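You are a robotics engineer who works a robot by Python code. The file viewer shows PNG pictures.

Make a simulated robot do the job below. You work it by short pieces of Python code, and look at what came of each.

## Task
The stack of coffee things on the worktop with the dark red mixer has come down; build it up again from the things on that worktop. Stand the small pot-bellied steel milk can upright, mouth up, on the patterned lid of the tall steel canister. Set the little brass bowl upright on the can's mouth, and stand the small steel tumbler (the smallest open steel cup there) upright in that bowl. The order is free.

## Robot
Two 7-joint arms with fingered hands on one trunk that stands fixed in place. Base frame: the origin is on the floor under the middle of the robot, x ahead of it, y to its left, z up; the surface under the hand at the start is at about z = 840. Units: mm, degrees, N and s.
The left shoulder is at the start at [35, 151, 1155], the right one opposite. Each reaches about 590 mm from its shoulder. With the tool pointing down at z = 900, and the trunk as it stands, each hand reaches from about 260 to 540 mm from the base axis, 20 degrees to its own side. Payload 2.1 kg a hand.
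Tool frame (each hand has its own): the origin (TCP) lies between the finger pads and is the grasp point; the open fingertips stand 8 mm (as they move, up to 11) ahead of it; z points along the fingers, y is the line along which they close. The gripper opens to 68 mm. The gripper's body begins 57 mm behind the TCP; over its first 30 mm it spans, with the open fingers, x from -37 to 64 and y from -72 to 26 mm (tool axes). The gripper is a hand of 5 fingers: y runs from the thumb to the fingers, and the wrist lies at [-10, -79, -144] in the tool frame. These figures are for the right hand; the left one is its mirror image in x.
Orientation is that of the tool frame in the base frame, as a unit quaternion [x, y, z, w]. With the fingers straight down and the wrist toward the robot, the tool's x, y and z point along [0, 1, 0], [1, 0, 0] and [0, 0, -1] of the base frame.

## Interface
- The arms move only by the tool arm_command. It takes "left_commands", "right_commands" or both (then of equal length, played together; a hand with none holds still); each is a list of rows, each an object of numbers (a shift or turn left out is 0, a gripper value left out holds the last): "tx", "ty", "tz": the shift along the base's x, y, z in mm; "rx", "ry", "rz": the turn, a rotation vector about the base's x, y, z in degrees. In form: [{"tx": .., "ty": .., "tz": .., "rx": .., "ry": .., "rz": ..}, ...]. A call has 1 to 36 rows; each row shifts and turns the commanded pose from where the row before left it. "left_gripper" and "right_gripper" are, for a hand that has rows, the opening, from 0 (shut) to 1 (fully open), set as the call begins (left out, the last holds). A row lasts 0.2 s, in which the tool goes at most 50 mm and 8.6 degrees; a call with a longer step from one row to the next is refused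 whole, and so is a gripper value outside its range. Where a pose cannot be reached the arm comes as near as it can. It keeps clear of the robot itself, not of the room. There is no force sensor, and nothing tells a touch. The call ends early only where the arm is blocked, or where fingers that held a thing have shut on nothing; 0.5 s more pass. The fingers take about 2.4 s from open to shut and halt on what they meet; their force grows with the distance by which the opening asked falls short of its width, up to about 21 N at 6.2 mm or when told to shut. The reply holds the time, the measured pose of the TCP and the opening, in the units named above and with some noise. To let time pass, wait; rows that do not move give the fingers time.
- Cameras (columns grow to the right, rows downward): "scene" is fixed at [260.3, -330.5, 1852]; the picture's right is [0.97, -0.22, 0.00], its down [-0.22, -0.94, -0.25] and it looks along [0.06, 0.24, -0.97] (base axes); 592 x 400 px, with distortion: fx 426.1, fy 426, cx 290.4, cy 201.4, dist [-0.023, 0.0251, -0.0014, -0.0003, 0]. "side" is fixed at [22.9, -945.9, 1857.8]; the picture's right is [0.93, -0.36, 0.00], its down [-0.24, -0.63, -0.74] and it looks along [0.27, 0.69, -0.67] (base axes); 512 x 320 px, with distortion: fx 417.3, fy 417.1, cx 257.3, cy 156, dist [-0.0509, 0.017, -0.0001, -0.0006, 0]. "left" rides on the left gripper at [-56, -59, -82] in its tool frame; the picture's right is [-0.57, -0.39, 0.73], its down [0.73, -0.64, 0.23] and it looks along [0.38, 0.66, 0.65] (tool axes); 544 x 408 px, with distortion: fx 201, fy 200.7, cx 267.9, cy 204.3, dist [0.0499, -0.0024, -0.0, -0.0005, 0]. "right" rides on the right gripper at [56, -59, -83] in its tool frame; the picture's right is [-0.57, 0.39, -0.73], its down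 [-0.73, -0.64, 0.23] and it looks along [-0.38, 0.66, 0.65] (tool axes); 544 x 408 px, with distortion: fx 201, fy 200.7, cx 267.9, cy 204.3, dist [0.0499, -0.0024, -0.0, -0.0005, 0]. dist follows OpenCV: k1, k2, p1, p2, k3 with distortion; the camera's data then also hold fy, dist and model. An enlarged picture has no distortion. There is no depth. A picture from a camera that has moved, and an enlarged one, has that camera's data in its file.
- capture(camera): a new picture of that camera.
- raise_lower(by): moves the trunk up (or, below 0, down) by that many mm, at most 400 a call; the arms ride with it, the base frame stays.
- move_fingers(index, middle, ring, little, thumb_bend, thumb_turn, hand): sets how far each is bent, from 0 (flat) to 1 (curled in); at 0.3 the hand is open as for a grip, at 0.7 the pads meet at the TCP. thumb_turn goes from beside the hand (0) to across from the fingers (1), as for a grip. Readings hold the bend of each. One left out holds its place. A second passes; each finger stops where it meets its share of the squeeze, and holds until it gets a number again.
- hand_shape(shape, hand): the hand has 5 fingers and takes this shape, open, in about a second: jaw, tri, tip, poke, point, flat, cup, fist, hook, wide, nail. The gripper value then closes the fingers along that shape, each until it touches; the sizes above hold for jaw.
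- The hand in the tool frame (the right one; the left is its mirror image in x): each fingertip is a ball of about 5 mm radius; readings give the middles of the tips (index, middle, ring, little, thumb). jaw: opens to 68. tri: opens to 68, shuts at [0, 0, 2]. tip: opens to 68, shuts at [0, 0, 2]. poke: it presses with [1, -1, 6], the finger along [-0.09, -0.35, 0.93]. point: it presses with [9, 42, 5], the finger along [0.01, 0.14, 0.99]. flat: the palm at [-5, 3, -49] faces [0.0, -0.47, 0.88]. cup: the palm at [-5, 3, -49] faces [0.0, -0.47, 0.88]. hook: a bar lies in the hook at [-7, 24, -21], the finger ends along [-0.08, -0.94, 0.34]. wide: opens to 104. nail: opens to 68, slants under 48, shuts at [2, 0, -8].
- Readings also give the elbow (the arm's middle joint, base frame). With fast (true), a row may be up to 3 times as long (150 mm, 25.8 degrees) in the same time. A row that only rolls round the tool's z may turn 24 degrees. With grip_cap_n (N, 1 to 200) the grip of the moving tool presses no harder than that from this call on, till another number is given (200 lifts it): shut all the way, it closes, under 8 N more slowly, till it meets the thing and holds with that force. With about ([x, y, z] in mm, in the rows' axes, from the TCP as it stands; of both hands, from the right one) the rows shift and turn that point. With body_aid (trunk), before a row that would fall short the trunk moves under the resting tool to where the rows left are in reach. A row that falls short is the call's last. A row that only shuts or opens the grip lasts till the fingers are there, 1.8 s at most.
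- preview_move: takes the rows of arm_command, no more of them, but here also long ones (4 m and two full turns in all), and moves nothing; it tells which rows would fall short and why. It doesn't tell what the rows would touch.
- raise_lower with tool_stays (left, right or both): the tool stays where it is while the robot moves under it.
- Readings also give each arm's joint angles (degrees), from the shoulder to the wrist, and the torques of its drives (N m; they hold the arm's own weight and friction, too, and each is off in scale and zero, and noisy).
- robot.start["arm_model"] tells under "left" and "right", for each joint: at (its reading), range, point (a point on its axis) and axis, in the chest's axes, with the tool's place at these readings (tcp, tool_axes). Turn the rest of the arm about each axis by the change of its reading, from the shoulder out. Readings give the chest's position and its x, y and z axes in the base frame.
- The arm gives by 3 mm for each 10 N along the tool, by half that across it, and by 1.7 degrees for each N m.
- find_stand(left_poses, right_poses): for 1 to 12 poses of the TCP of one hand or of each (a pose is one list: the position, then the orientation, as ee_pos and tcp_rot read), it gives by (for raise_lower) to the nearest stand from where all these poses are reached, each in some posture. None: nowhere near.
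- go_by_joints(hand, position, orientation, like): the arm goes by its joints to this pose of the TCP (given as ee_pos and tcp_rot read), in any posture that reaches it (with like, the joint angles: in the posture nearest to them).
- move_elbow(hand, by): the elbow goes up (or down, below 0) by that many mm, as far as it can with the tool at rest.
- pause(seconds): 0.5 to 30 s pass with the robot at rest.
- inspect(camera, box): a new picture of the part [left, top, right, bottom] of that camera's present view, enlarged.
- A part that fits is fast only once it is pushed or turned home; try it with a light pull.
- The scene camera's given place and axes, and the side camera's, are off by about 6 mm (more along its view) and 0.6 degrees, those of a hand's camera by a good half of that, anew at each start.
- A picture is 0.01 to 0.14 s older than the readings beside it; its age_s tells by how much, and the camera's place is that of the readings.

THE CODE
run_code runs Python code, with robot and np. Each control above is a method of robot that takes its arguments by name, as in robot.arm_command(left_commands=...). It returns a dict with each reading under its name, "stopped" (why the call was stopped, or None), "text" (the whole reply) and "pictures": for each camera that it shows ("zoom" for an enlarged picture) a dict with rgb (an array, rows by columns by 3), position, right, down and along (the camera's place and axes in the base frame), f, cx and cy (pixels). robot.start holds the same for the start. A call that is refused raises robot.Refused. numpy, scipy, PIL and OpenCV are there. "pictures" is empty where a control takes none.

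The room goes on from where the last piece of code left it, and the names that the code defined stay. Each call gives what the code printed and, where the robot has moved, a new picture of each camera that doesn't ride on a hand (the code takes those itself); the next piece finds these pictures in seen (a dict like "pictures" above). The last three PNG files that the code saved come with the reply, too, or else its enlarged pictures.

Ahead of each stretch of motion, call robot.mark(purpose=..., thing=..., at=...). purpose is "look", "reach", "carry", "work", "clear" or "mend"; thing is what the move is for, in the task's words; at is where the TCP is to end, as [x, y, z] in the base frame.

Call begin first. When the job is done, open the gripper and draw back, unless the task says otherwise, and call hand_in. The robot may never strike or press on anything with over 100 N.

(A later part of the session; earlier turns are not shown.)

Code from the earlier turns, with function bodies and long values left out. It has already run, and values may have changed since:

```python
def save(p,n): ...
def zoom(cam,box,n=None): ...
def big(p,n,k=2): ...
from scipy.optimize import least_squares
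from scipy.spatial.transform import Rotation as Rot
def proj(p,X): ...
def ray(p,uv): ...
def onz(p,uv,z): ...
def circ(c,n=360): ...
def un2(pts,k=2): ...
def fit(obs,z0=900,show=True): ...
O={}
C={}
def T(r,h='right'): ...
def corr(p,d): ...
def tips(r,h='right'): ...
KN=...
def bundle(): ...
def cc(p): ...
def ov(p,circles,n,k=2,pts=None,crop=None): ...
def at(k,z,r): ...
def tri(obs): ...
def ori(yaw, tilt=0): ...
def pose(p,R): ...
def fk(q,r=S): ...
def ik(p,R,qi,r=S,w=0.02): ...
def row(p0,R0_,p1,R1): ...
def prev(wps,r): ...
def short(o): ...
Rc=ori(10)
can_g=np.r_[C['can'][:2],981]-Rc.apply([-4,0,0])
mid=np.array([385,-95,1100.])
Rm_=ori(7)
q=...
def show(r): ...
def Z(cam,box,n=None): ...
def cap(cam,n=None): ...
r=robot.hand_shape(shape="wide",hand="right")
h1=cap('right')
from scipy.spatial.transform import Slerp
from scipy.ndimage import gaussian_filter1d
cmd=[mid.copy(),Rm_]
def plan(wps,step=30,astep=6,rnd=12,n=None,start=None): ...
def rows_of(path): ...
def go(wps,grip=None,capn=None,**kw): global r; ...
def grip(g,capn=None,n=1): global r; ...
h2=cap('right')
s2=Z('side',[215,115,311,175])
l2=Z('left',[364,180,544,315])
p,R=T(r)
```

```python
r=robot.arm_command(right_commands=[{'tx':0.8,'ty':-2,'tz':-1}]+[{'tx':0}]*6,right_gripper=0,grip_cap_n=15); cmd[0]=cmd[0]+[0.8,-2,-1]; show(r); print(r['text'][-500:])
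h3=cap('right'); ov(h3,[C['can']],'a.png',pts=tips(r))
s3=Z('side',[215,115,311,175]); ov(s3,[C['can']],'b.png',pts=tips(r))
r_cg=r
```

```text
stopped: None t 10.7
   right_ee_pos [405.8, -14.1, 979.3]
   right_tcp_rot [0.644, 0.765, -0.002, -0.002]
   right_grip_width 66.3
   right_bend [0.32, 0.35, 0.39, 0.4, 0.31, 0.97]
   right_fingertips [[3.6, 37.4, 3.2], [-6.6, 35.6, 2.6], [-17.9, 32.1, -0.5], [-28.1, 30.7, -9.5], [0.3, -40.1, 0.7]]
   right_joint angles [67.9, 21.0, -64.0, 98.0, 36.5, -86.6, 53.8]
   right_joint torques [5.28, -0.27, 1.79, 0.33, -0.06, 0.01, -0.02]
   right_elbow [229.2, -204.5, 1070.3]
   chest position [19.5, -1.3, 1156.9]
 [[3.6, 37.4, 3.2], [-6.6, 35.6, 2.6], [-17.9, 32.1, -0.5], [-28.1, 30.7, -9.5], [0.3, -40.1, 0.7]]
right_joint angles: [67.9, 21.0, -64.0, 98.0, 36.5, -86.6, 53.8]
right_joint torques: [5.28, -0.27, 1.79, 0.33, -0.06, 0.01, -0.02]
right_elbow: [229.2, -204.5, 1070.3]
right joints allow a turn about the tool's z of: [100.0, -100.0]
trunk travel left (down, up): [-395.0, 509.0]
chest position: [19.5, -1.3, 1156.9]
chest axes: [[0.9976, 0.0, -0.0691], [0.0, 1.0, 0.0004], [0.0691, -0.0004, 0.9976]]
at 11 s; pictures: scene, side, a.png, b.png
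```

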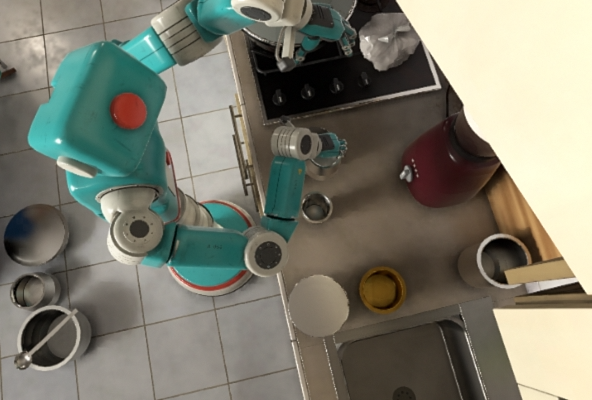

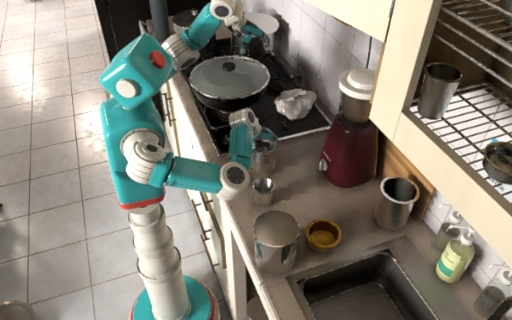

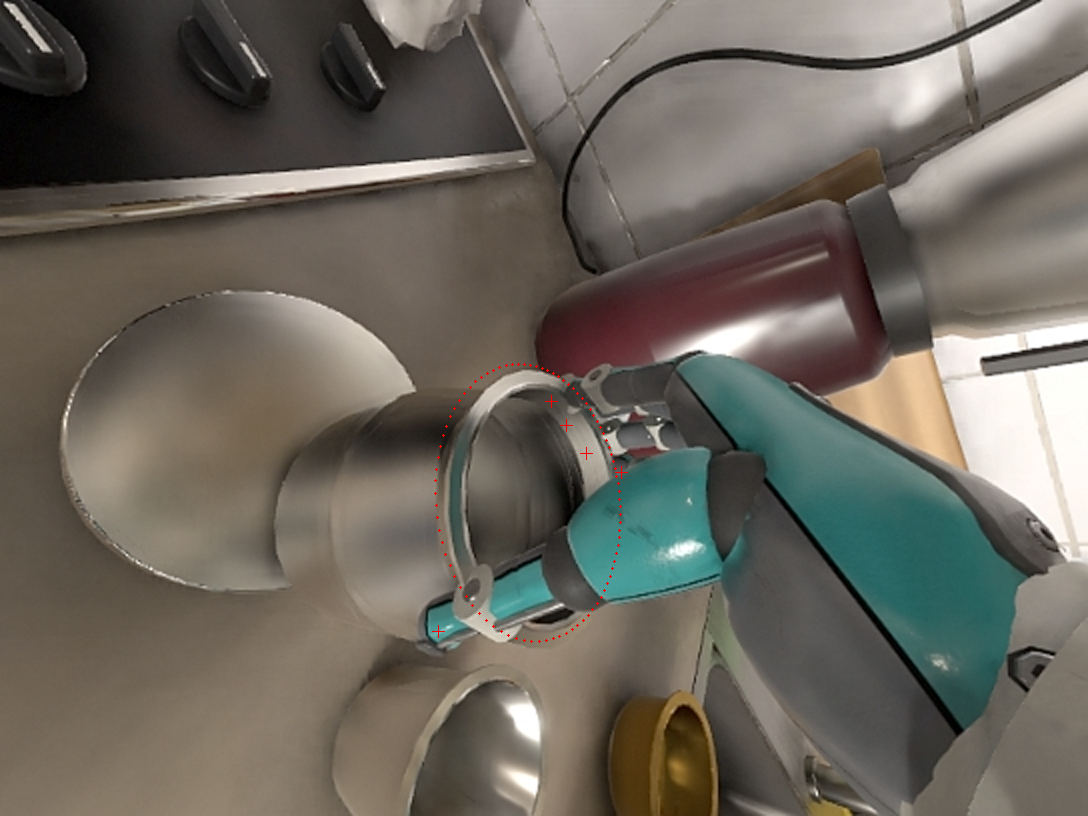

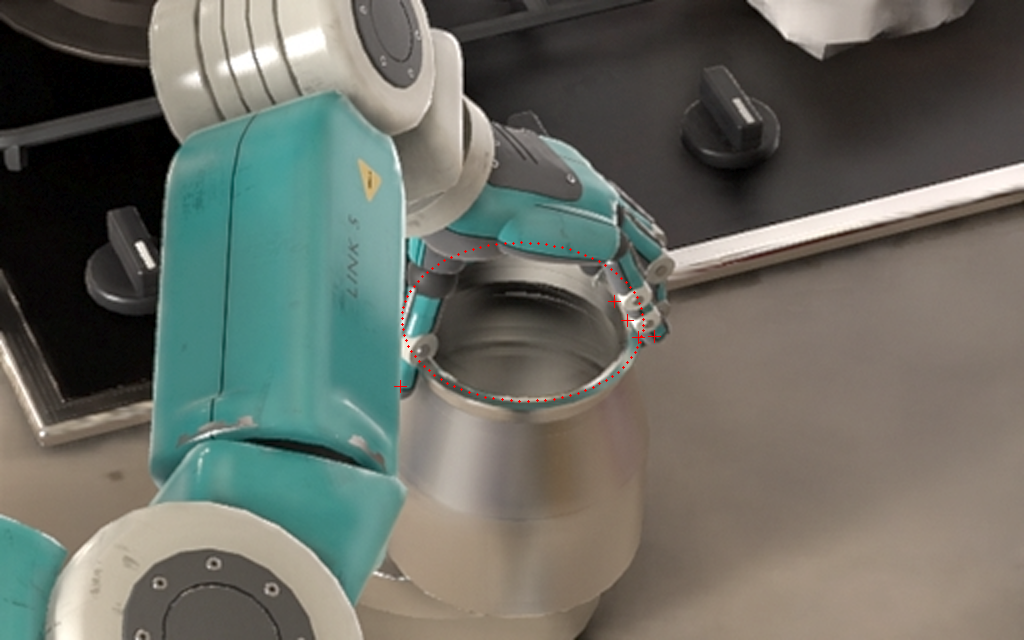

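```python
robot.mark(purpose="carry",thing="small pot-bellied steel milk can",at=[319.,-323.,1066.])
go([(cmd[0]+[0,0,35],Rc)],n=5)
h4=cap('right','a.png')
s4=Z('side',[215,110,311,170],'b.png')
c4=Z('scene',[275,110,375,178],'c.png')
```

```text
stopped: None t 12.2
   right_ee_pos [406.9, -13.8, 1013.8]
   right_tcp_rot [0.644, 0.765, -0.001, -0.001]
   right_grip_width 59.1
   right_bend [0.39, 0.36, 0.38, 0.43, 0.34, 0.98]
   right_fingertips [[3.5, 31.0, 3.3], [-6.7, 33.2, 2.5], [-19.0, 32.5, 0.4], [-26.8, 28.7, -8.4], [-0.1, -33.9, 0.6]]
   right_joint angles [73.4, 20.8, -62.6, 98.9, 41.4, -90.9, 53.9]
   right_joint torques [5.98, -0.44, 2.59, 0.87, -0.25, 0.18, 0.03]
   right_elbow [236.5, -207.1, 1091.1]
   chest position [20.8, -1.6, 1155.9]
   err [ 0.6  0.5 -0.2] [-0.   0.2 -0.2]
at 12 s; pictures: scene, side, a.png, b.png, c.png
```

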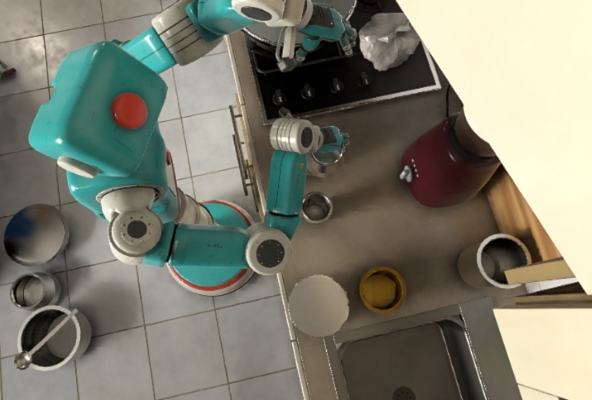

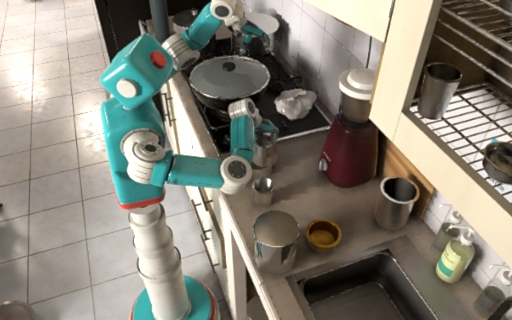

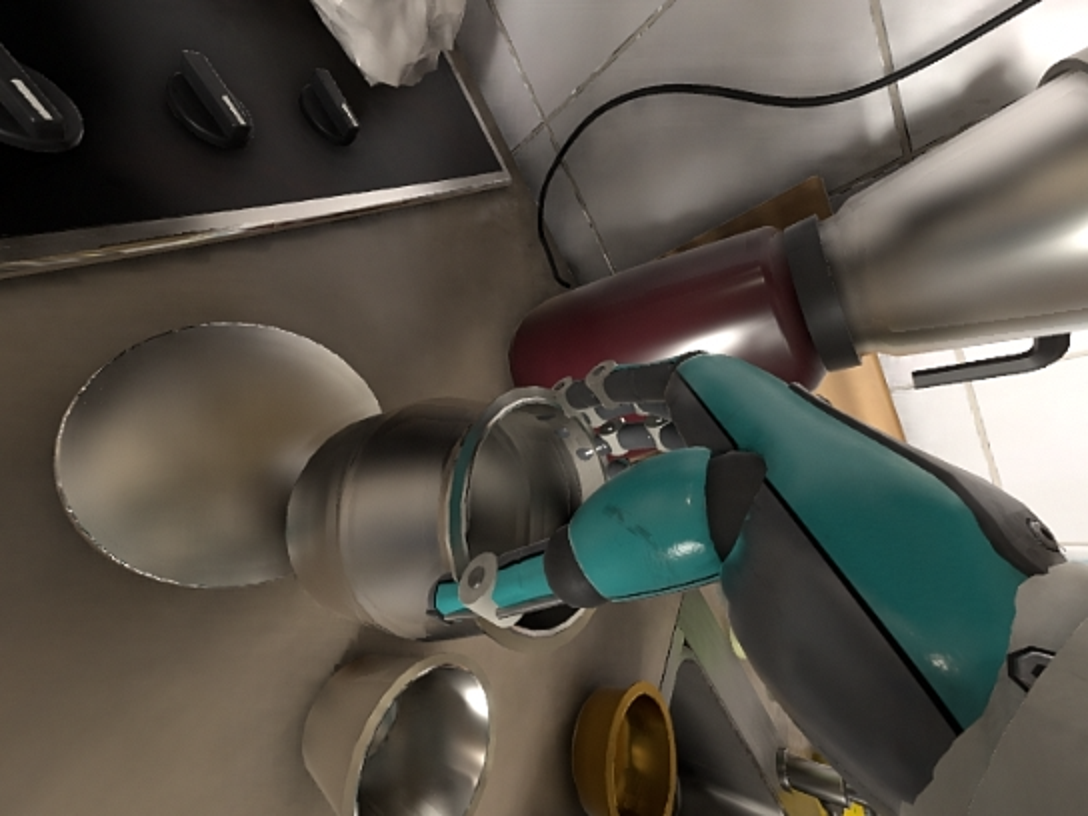

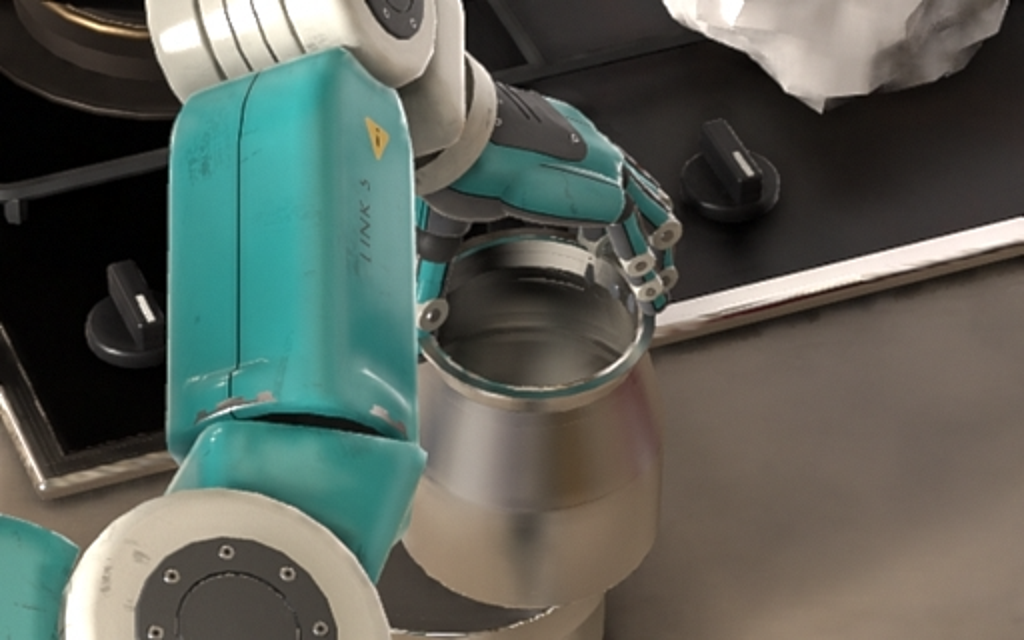

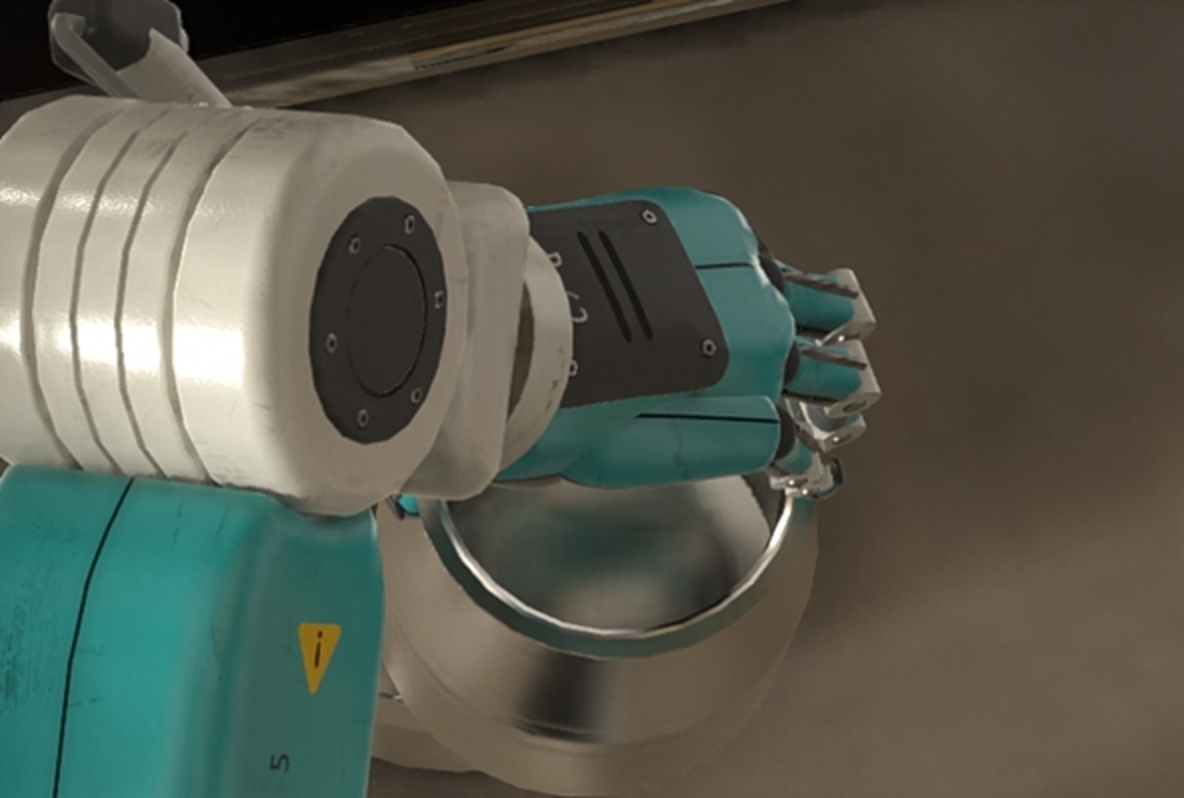

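```python
def ring(x,dz,rad,n=720):
    R=Rot.from_rotvec(np.radians([x[3],x[4],0])); t=np.linspace(0,2*np.pi,n)
    return np.array(x[:3])+R.apply(np.c_[rad*np.cos(t),rad*np.sin(t),np.full(n,dz)])
def fitpose(obs,x0):
    def res(x):
        R=Rot.from_rotvec(np.radians([x[3],x[4],0])); nrm=R.apply([0,0,1]); out=[]
        for p,u,dz,rad in obs:
            q=cc(p); d=ray(q,un2(u)); c=x[:3]+dz*nrm
            t=((c-q['position'])@nrm)/(d@nrm); X=q['position']+d*t[:,None]
            out.append(np.linalg.norm(X-c,axis=1)-rad)
        return np.concatenate(out)
    s=least_squares(res,np.array(x0,float)); print('pose',np.round(s.x,1),'res',np.round(s.fun,1)); return s.x
x=fitpose([(h4,[(444,490),(532,387),(535,650),(590,612),(480,415)],0,36),(s4,[(540,227),(655,312),(545,397),(424,335)],0,36),(c4,[(421,505),(615,657),(812,503),(480,608),(750,605)],0,36),
  (h4,[(287,520)],-85,40),(s4,[(535,607)],-85,40),(c4,[(600,796)],-85,40)],[407,-25,1020,0,0])
p,R=T(r); print('in tool',R.inv().apply(x[:3]-p)); print('tips rel',np.round(tips(r)-x[:3],1))
ov(h4,[ring(x,0,36,90),ring(x,-85,40,90),ring(x,-44,40,90)],'a.png',pts=tips(r))
o=robot.capture(camera='right'); print(o['text'])
```

```text
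pose [ 407.2  -23.6 1018.8    3.3   -1.5] res [ 0.5 -0.4 -0.8 -0.5 -0.8  0.3 -0.6 -0.3 -2.2  0.   0.7 -1.   1.1 -0.5
 -0.  -0.2  0.6]
in tool [-9.69768501 -1.36488603 -4.95784402]
tips rel [[ 29.6  18.5  -8.3]
 [ 33.5   8.8  -7.6]
 [ 34.9  -3.4  -5.5]
 [ 32.6 -11.7   3.4]
 [-33.7   3.9  -5.5]]
taken
at 12 s; pictures: a.png
```

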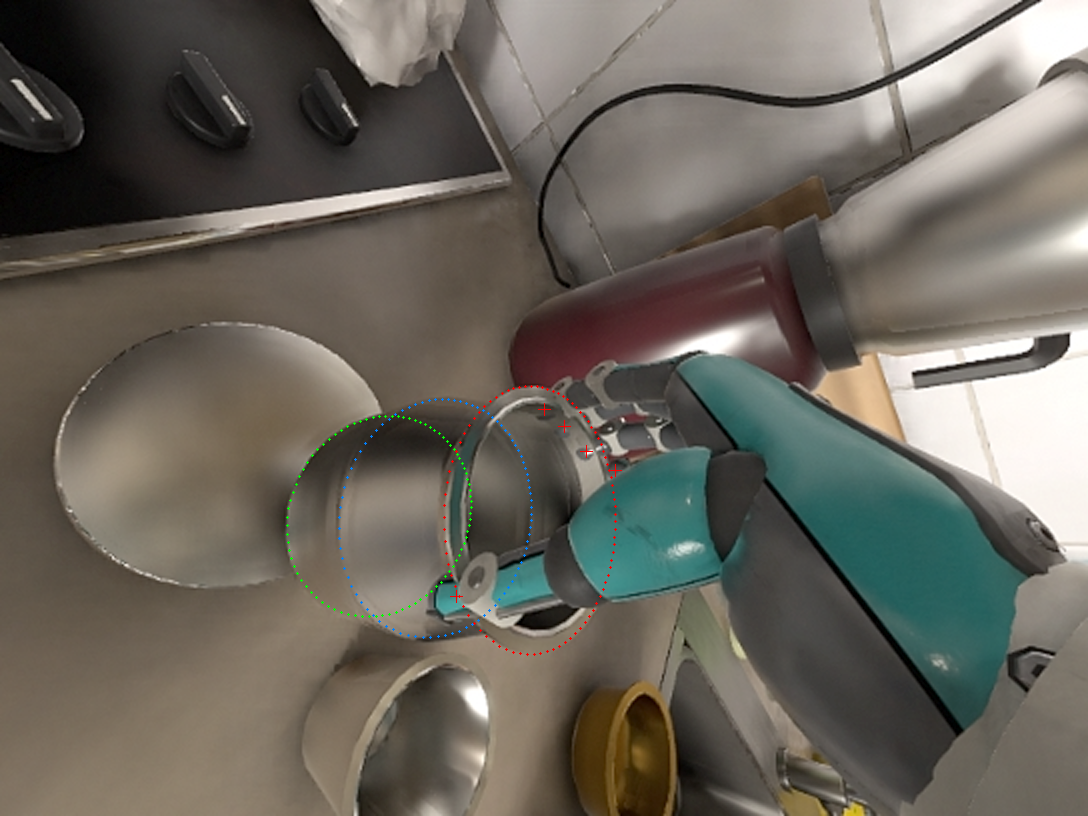

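```python
p,R=T(r); can_t=R.inv().apply(x[:3]-p); Rtilt=Rot.from_rotvec(np.radians([x[3],x[4],0]))
Rp=Rot.from_euler('z',-35,degrees=True)*Rtilt.inv()*Rc
Hcan=C['can'][2]-C['tin'][2]
rim_goal=np.r_[C['lid'][:2],C['lid'][2]+Hcan]
pp=rim_goal-Rp.apply(can_t); print(pp,Hcan)
robot.mark(purpose="carry",thing="small pot-bellied steel milk can",at=[float(v) for v in pp])
sl=Slerp([0,1],Rot.concatenate([Rc,Rp]))
go([([398,-60,1050],sl(.15)),([362,-200,1098],sl(.6)),(pp+[0,0,18],Rp)],step=24,rnd=20)
h5=cap('right','a.png')
s5=Z('side',[225,165,353,245],'b.png')
c5=Z('scene',[270,268,380,343],'c.png')
```

```text
[ 322.75350784 -318.95216257 1070.08094637] 95.69951103014489
stopped: None t 16.2
   right_ee_pos [322.6, -319.8, 1088.0]
   right_tcp_rot [0.843, 0.537, -0.031, -0.002]
   right_grip_width 59.6
   right_bend [0.39, 0.37, 0.38, 0.43, 0.34, 0.98]
   right_fingertips [[3.8, 30.2, 3.5], [-6.7, 33.2, 2.5], [-18.0, 31.8, 1.4], [-26.8, 28.7, -8.4], [-0.1, -33.9, 0.6]]
   right_joint angles [68.9, 83.2, -41.5, 115.3, 67.4, -93.6, 49.4]
   right_joint torques [2.82, 1.63, 2.54, -0.16, -0.3, 0.11, 0.07]
   right_elbow [78.1, -365.3, 1156.7]
   chest position [19.8, -3.5, 1156.3]
   err [-0.2 -0.8 -0.1] [ 0.1 -0.  -0. ]
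at 16 s; pictures: scene, side, a.png, b.png, c.png
```

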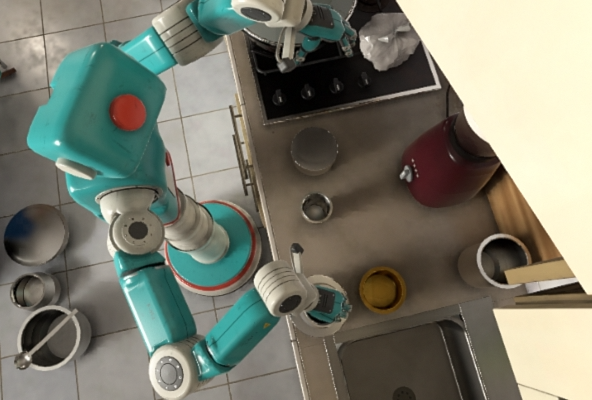

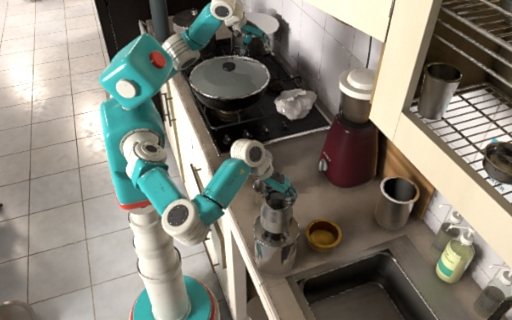

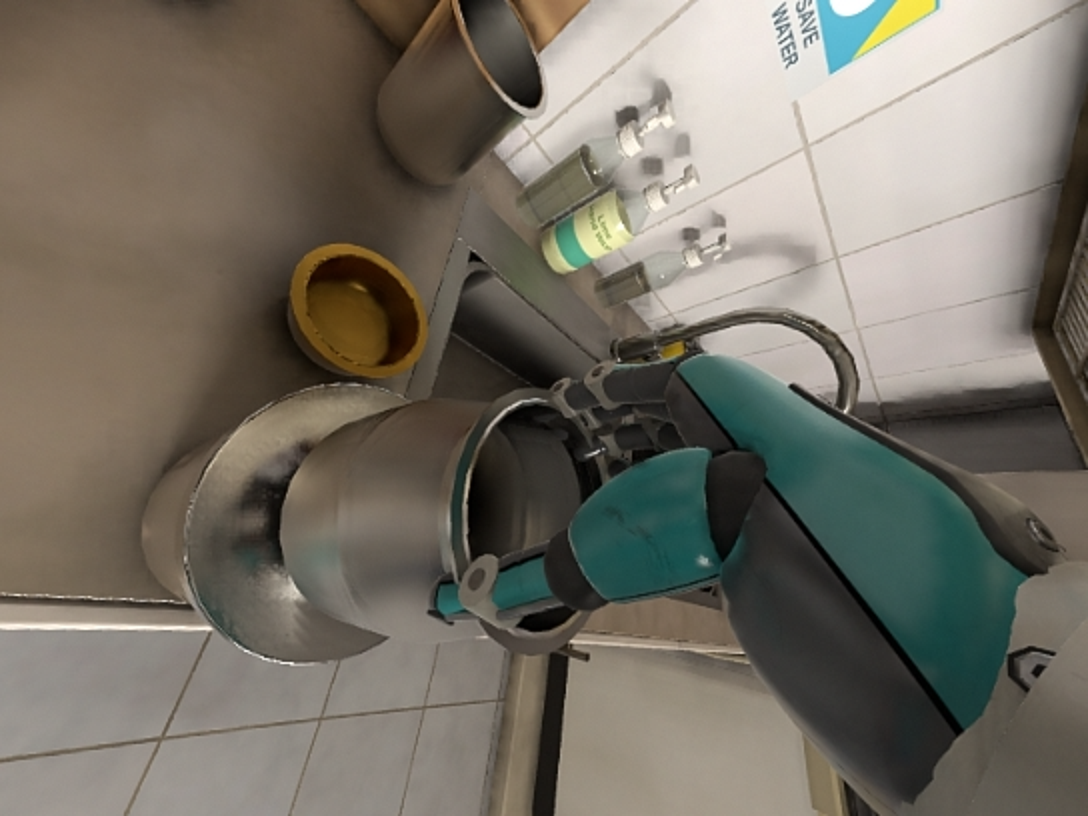

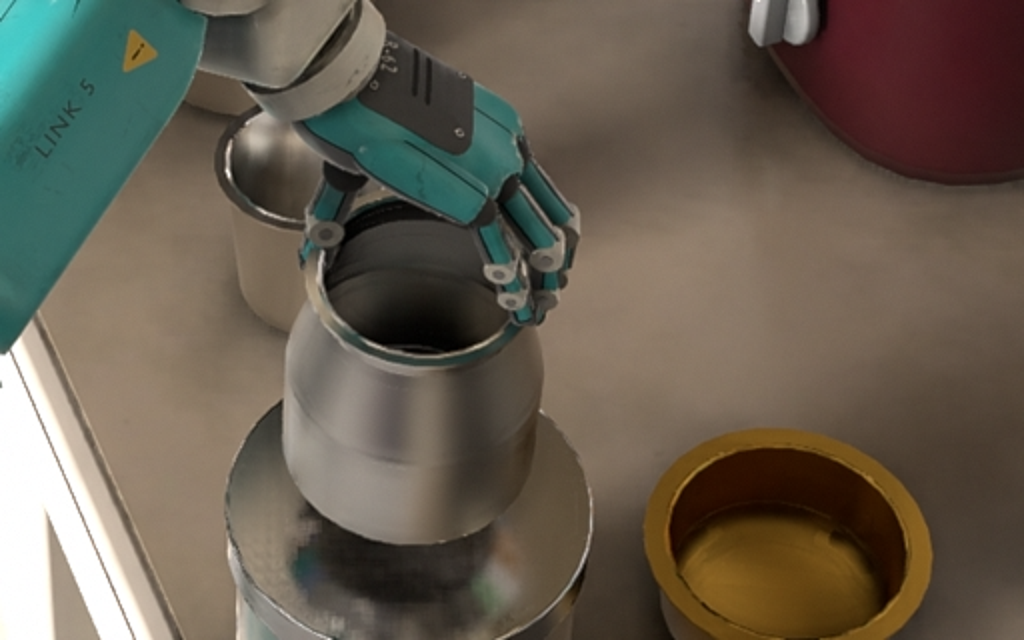

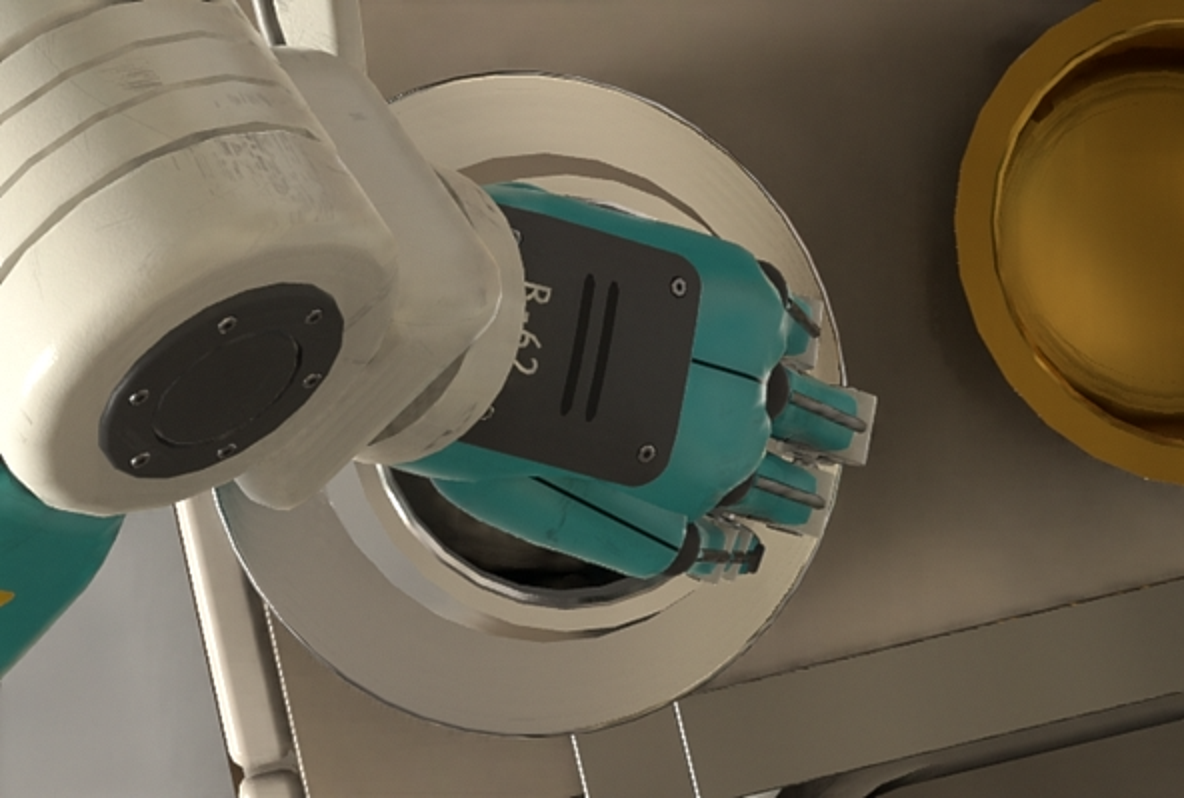

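```python
O['lid'].append((h5,un2([(184,555),(298,665),(340,382),(388,638),(220,445),(215,628)])))
O['bowl'].append((h5,un2([(290,290),(340,243),(428,330),(378,378)])))
O['lid'].append((c5,un2([(530,70),(845,390),(525,736),(215,500),(310,650),(740,165),(750,640)])))
D=bundle()
x=fitpose([(h5,[(444,490),(532,388),(535,655),(590,612),(480,415)],0,36),(s5,[(304,275),(420,366),(345,342),(495,343),(395,197)],0,36),(c5,[(356,465),(560,637),(430,590),(690,597)],0,36),
  (h5,[(280,525)],-85,40),(s5,[(412,544),(283,440)],-85,40),(c5,[(540,153)],-85,40)],[318,-327,1090,0,0])
p,R=T(r); print('in tool',R.inv().apply(x[:3]-p)); b=ring(x,-Hcan,31); print('bottom',b.mean(0),b[:,2].min())
```

```text
scene [-0.83 -5.79  8.54  0.03 -0.02 -0.34]
side [-2.3  -3.39  2.72 -0.21  0.3  -0.18]
right [-0.45 -0.32 -1.56 -0.08 -0.1  -0.21]
left [-4.32  0.47 -4.64 -0.18 -0.12  0.07]
can [407.6 -15.9 988.4  36. ] [0.5 0.5 0.7 0.1]
tum [ 367.9 -115.6  915.8   36.7] [0.5 0.5 0.9 0.1]
lid [ 318.7 -326.2  978.5   60.5] [0.5 0.5 1.  0.2]
bowl [ 471.7 -324.7  883.4   52. ] [0.7 0.6 1.3 0.2]
tin [400.5  30.4 892.6  55.6] [0.6 0.5 1.  0.2]
spot [316.  115.1 840.9]
hob [296.9 136.8 844.8]
rms 0.8086965196434343
pose [ 3.1780e+02 -3.2720e+02  1.0921e+03  1.9000e+00 -3.0000e-01] res [ 0.6  0.1 -0.9 -0.2 -0.3  0.1 -1.  -0.6 -2.5 -3.3 -0.4  1.4  1.4  0.9
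 -0.7 -0.8  1.   1.8]
in tool [-8.89506774 -1.40112222 -3.58937196]
bottom [ 318.27571973 -324.03058294  996.43239015] 995.40972617055
at 16 s; pictures: none, as the robot has not moved
```

```python
go([(cmd[0]+[0.5,-1,-19],Rp)],n=6)
h6=cap('right','a.png')
s6=Z('side',[225,165,353,245],'b.png')
```

```text
stopped: None t 17.8
   right_ee_pos [323.5, -320.2, 1069.3]
   right_tcp_rot [0.843, 0.538, -0.031, -0.002]
   right_grip_width 59.6
   right_bend [0.39, 0.37, 0.38, 0.43, 0.34, 0.98]
   right_fingertips [[3.8, 30.2, 3.5], [-6.7, 33.2, 2.5], [-18.0, 31.8, 1.4], [-26.8, 28.7, -8.4], [-0.1, -33.9, 0.6]]
   right_joint angles [65.1, 85.5, -43.5, 116.8, 66.1, -88.1, 51.4]
   right_joint torques [1.76, 2.56, 1.99, -0.22, -0.05, -0.02, -0.03]
   right_elbow [73.1, -366.9, 1156.1]
   chest position [18.5, -2.0, 1157.6]
   err [ 0.2 -0.2  0.2] [ 0.1 -0.   0.1]
at 18 s; pictures: scene, side, a.png, b.png
```

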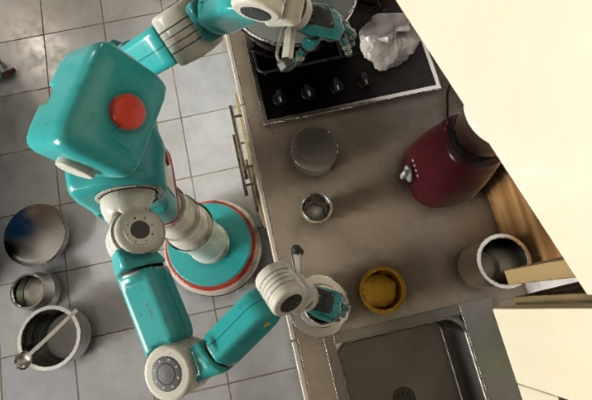

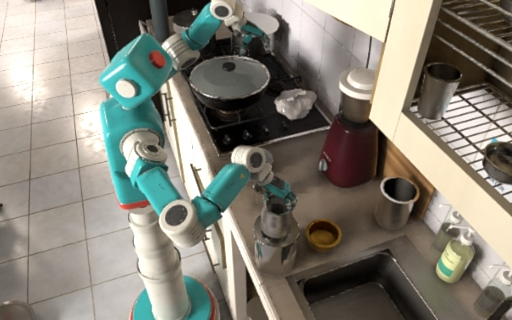

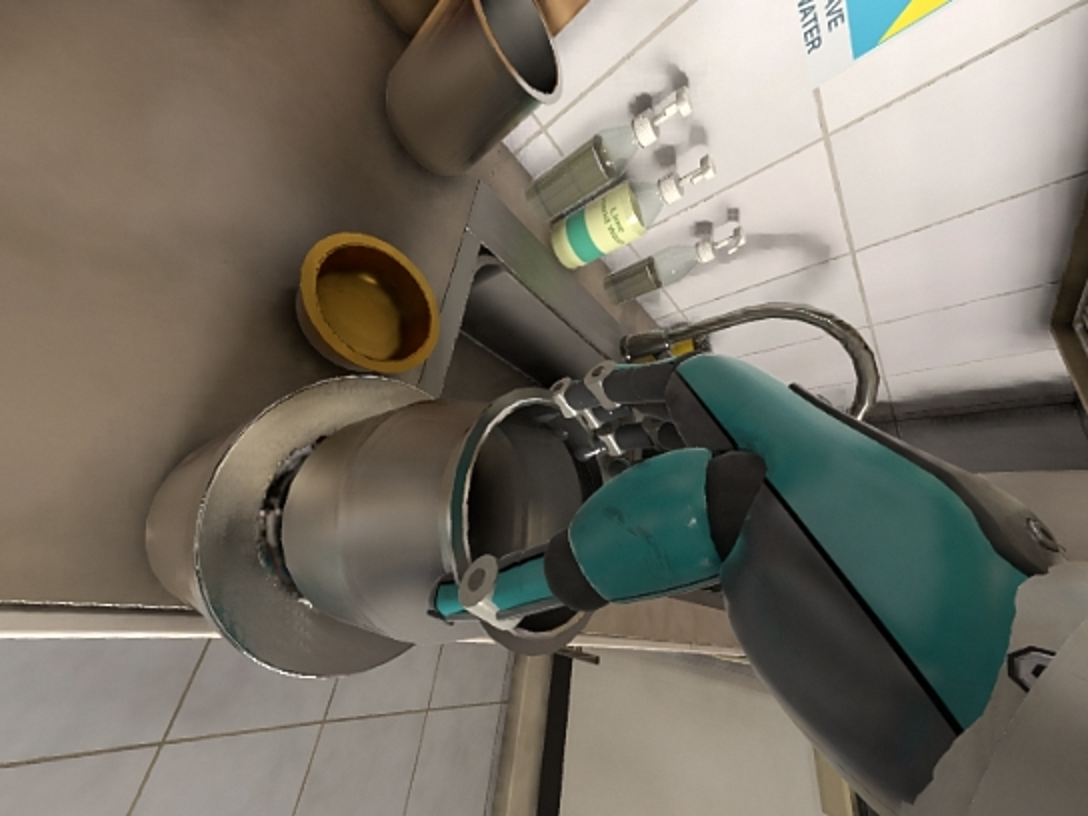

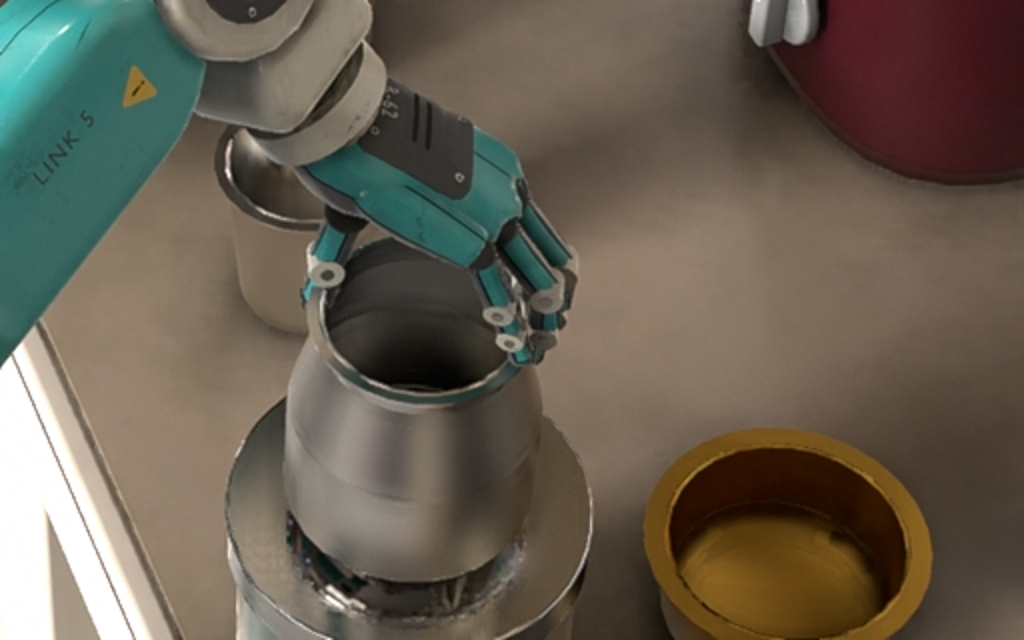

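```python
robot.mark(purpose="clear",thing="small pot-bellied steel milk can",at=[323.,-320.,1110.])
grip(0.88)
h7=cap('right','a.png')
s7=Z('side',[225,165,353,245],'b.png')
def bowl_tcp(c,yaw,z,xo=-9,yo=43.5):
    return np.r_[c[:2],z]-ori(yaw).apply([xo,yo,0])
YB,TB=-62,15
bg=bowl_tcp(C['bowl'],YB,863); Rb=ori(YB,TB); print(bg)
toB=[(cmd[0]+[0,0,45],Rp),([420,-280,1115],ori(-50,8)),(bg+[0,0,120],Rb),(bg,Rb)]
print(short(robot.preview_move(right_commands=rows_of(plan(toB)))))
for yaw in (-62,-45,-30,-15,0,15,30):
    pt=bowl_tcp(C['lid'],yaw,1097); Rt=ori(yaw,TB)
    print(yaw,short(prev(toB+[(bg+[0,0,255],ori((YB*2+yaw)/3,TB)),(pt+[0,0,20],Rt),(pt,Rt),(pt+[0,0,50],Rt)],r)))
    print('   ',[ (np.round(a),round(e,1)) for a,e in [ik(pt+[0,0,20],Rt,np.array(r['right_joint angles']))]])
```

```text
stopped: None t 19.0
   right_ee_pos [323.6, -319.6, 1068.3]
   right_tcp_rot [0.843, 0.537, -0.031, -0.003]
   right_grip_width 91.5
   right_bend [0.19, 0.2, 0.18, 0.09, 0.0, 1.0]
   right_fingertips [[5.1, 49.6, -5.1], [-6.9, 50.9, -4.4], [-18.5, 50.2, -7.2], [-29.3, 47.0, -20.6], [-0.1, -52.1, -5.8]]
   right_joint angles [65.1, 85.5, -43.5, 116.9, 66.2, -88.1, 51.4]
   right_joint torques [2.83, 2.16, 2.52, -0.17, -0.14, 0.13, 0.01]
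   right_elbow [73.1, -366.9, 1156.1]
   chest position [17.9, -2.6, 1156.9]
[ 459.25487131 -282.11271973  863.        ]
every row is in reach
-62 every row is in reach
    [(array([ 139.,   68., -118.,  129.,   63., -114.,  108.]), np.float64(0.1))]
-45 every row is in reach
    [(array([  76.,   80.,  -45.,  137.,   53., -114.,   82.]), np.float64(0.0))]
-30 every row is in reach
    [(array([ 71.,  98., -41., 140.,  62., -88.,  70.]), np.float64(0.0))]
-15 every row is in reach
    [(array([ 77., 110., -51., 136.,  73., -65.,  50.]), np.float64(0.0))]
0 every row is in reach
    [(array([ 84., 114., -60., 128.,  90., -54.,  20.]), np.float64(0.0))]
15 every row is in reach
    [(array([ 91., 112., -67., 116., 109., -57., -10.]), np.float64(0.0))]
30 every row is in reach
    [(array([ 92., 106., -68., 102., 123., -66., -35.]), np.float64(0.0))]
at 19 s; pictures: scene, side, a.png, b.png
```

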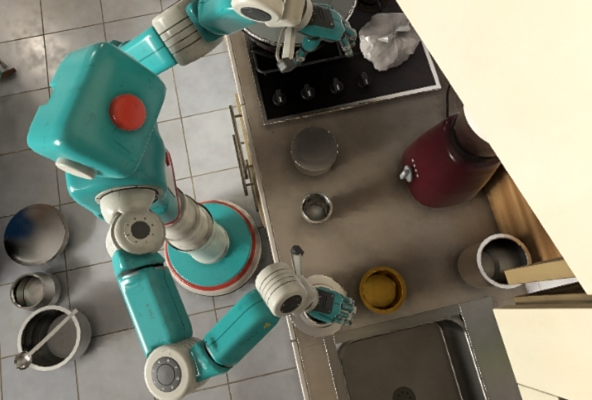

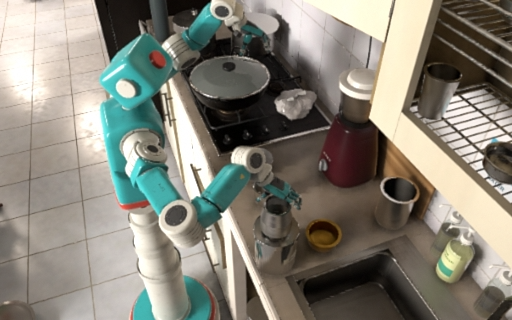

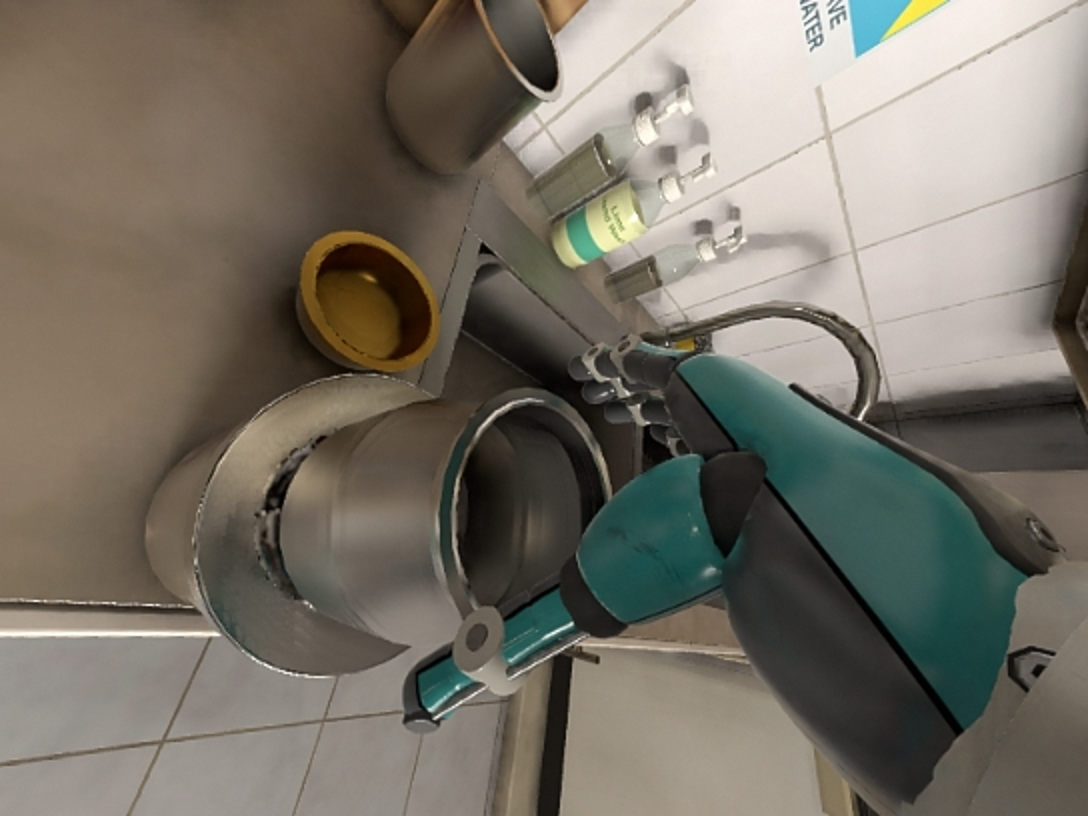

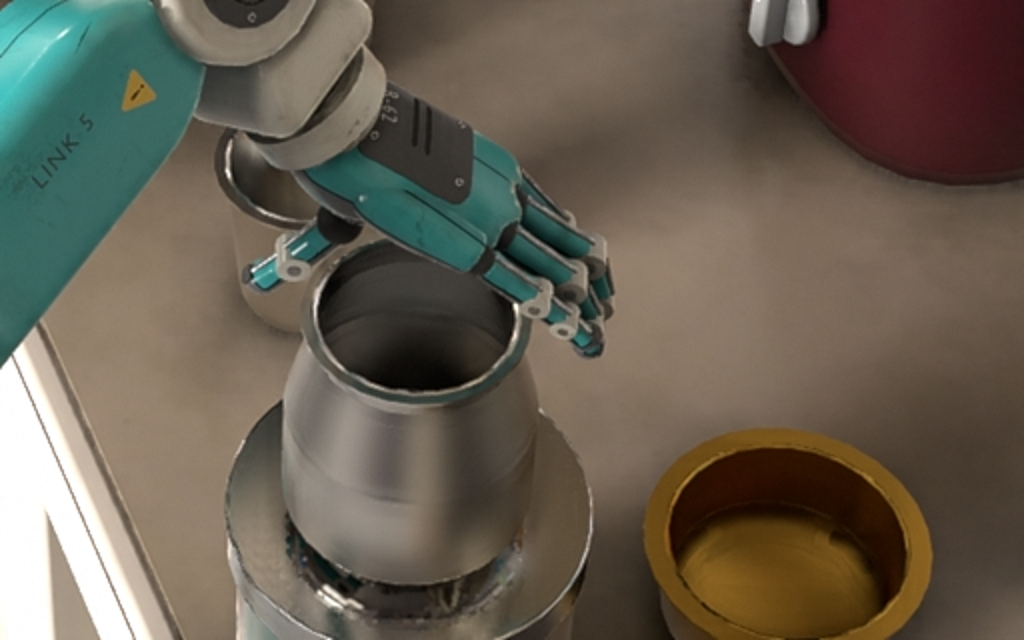

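```python
x=fitpose([(h7,[(434,510),(530,388),(611,488),(470,612),(470,420),(585,420)],0,36),(s7,[(301,318),(418,406),(531,320),(340,380),(495,383),(385,240)],0,36),
  (h7,[(279,525)],-85,40),(s7,[(410,584),(282,470)],-85,40)],[318,-327,1075,0,0])
def clear_arm(p,R,top=1076,bowl=False):
    sh=np.array([35,-152,1155.]); w=p+R.apply([-10,-79,-144]); d=np.linalg.norm(w-sh); a=(w-sh)/d
    l=(219**2-203**2+d*d)/(2*d); rad=np.sqrt(max(219**2-l*l,0)); e1=np.cross(a,[0,0,1]); e1/=np.linalg.norm(e1); e2=np.cross(e1,a)
    cyl=[(61,840,980),(41,980,top)]+([(53,top,top+44)] if bowl else [])
    def dist(X):
        rr=np.linalg.norm(X[:,:2]-C['lid'][:2],axis=1)
        return np.min([np.hypot(np.maximum(rr-c[0],0),np.maximum(np.maximum(X[:,2]-c[2],c[1]-X[:,2]),0)) for c in cyl],axis=0)
    out=[]
    for ph in np.radians([-60,-30,0,30]):
        e=sh+a*l+rad*(np.cos(ph)*e1+np.sin(ph)*e2); X=np.linspace(e,w,15); rr=np.full(15,42.); rr[0]=58; rr[-1]=52
        out.append(int((dist(X)-rr).min()))
    return out
toB=[(cmd[0]+[0,0,40],Rp),([430,-270,1105],ori(-55,10)),(bg+[0,0,130],Rb),(bg,Rb)]
for a,b in plan(toB): print(np.round(a),clear_arm(a,b))
```

```text
pose [ 3.1750e+02 -3.2720e+02  1.0736e+03 -0.0000e+00  1.0000e+00] res [ 1.3  0.2 -0.  -2.2  0.   1.1  0.6  0.2 -1.1  0.3 -1.2 -3.   0.4 -1.3
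  0.7]
[ 323. -320. 1077.] [60, 92, 99, 99]
[ 324. -320. 1093.] [64, 102, 115, 115]
[ 331. -316. 1107.] [60, 106, 127, 127]
[ 349. -308. 1108.] [47, 94, 125, 125]
[ 368. -299. 1107.] [36, 79, 122, 123]
[ 387. -290. 1107.] [29, 61, 114, 123]
[ 407. -281. 1106.] [27, 48, 106, 126]
[ 425. -273. 1103.] [29, 39, 92, 130]
[ 436. -272. 1083.] [33, 32, 78, 116]
[ 443. -275. 1055.] [39, 27, 63, 95]
[ 450. -278. 1027.] [38, 25, 46, 74]
[ 457. -281.  999.] [39, 20, 31, 56]
[ 459. -282.  971.] [41, 20, 20, 40]
[ 459. -282.  942.] [43, 24, 15, 29]
[ 459. -282.  913.] [39, 28, 18, 24]
[ 459. -282.  888.] [34, 29, 24, 27]
[ 459. -282.  871.] [33, 26, 29, 32]
[ 459. -282.  863.] [33, 26, 27, 35]
at 19 s; pictures: none, as the robot has not moved
```

```python
robot.mark(purpose="clear",thing="small pot-bellied steel milk can",at=[float(v) for v in cmd[0]+[0,0,32]])
go([(cmd[0]+[0,0,32],Rp)],n=3)
robot.mark(purpose="reach",thing="little brass bowl",at=[float(v) for v in bg])
go([([350,-305,1112],Rp),([432,-258,1100],ori(-55,10)),(bg+[0,14,130],Rb),(bg+[0,2,45],Rb)],grip=0.36,step=32)
h8=cap('right'); ov(h8,[C['bowl']],'a.png',pts=tips(r))
s8=Z('side',[215,160,375,260]); ov(s8,[C['bowl']],'b.png',pts=tips(r))
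c8=Z('scene',[270,235,430,343]); ov(c8,[C['bowl']],'c.png',pts=tips(r))
```

```text
stopped: None t 20.0
   right_ee_pos [323.3, -321.4, 1100.3]
   right_tcp_rot [0.843, 0.536, -0.03, -0.002]
   right_grip_width 93.1
   right_bend [0.2, 0.2, 0.18, 0.09, 0.0, 1.0]
   right_fingertips [[5.1, 49.6, -5.1], [-6.9, 50.9, -4.4], [-18.1, 51.5, -6.8], [-29.0, 48.4, -20.8], [-0.1, -52.1, -5.8]]
   right_joint angles [70.8, 81.5, -39.6, 113.6, 67.8, -97.0, 47.6]
   right_joint torques [3.17, 1.47, 2.61, -0.01, -0.11, 0.07, 0.01]
   right_elbow [87.2, -364.9, 1154.7]
   chest position [18.1, -2.6, 1156.9]
   err [ 0.  -1.4 -0.8] [ 0.2 -0.1 -0.1]
stopped: None t 24.2
   right_ee_pos [459.7, -281.2, 907.5]
   right_tcp_rot [0.962, 0.24, 0.03, 0.123]
   right_grip_width 37.2
   right_bend [0.48, 0.48, 0.48, 0.47, 0.48, 1.0]
   right_fingertips [[4.5, 22.5, 3.1], [-6.7, 23.3, 3.3], [-18.1, 24.0, -0.4], [-28.1, 27.0, -7.9], [0.3, -23.9, 2.5]]
   right_joint angles [61.5, 33.8, -64.5, 65.2, 11.6, -85.5, 93.8]
   right_joint torques [6.36, 1.5, 1.92, 1.01, -0.23, -0.02, 0.01]
   right_elbow [203.9, -253.7, 1060.3]
   chest position [20.7, -1.9, 1156.4]
   err [ 0.4 -1.1 -0.5] [0.4 0.3 0. ]
at 24 s; pictures: scene, side, a.png, b.png, c.png
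```

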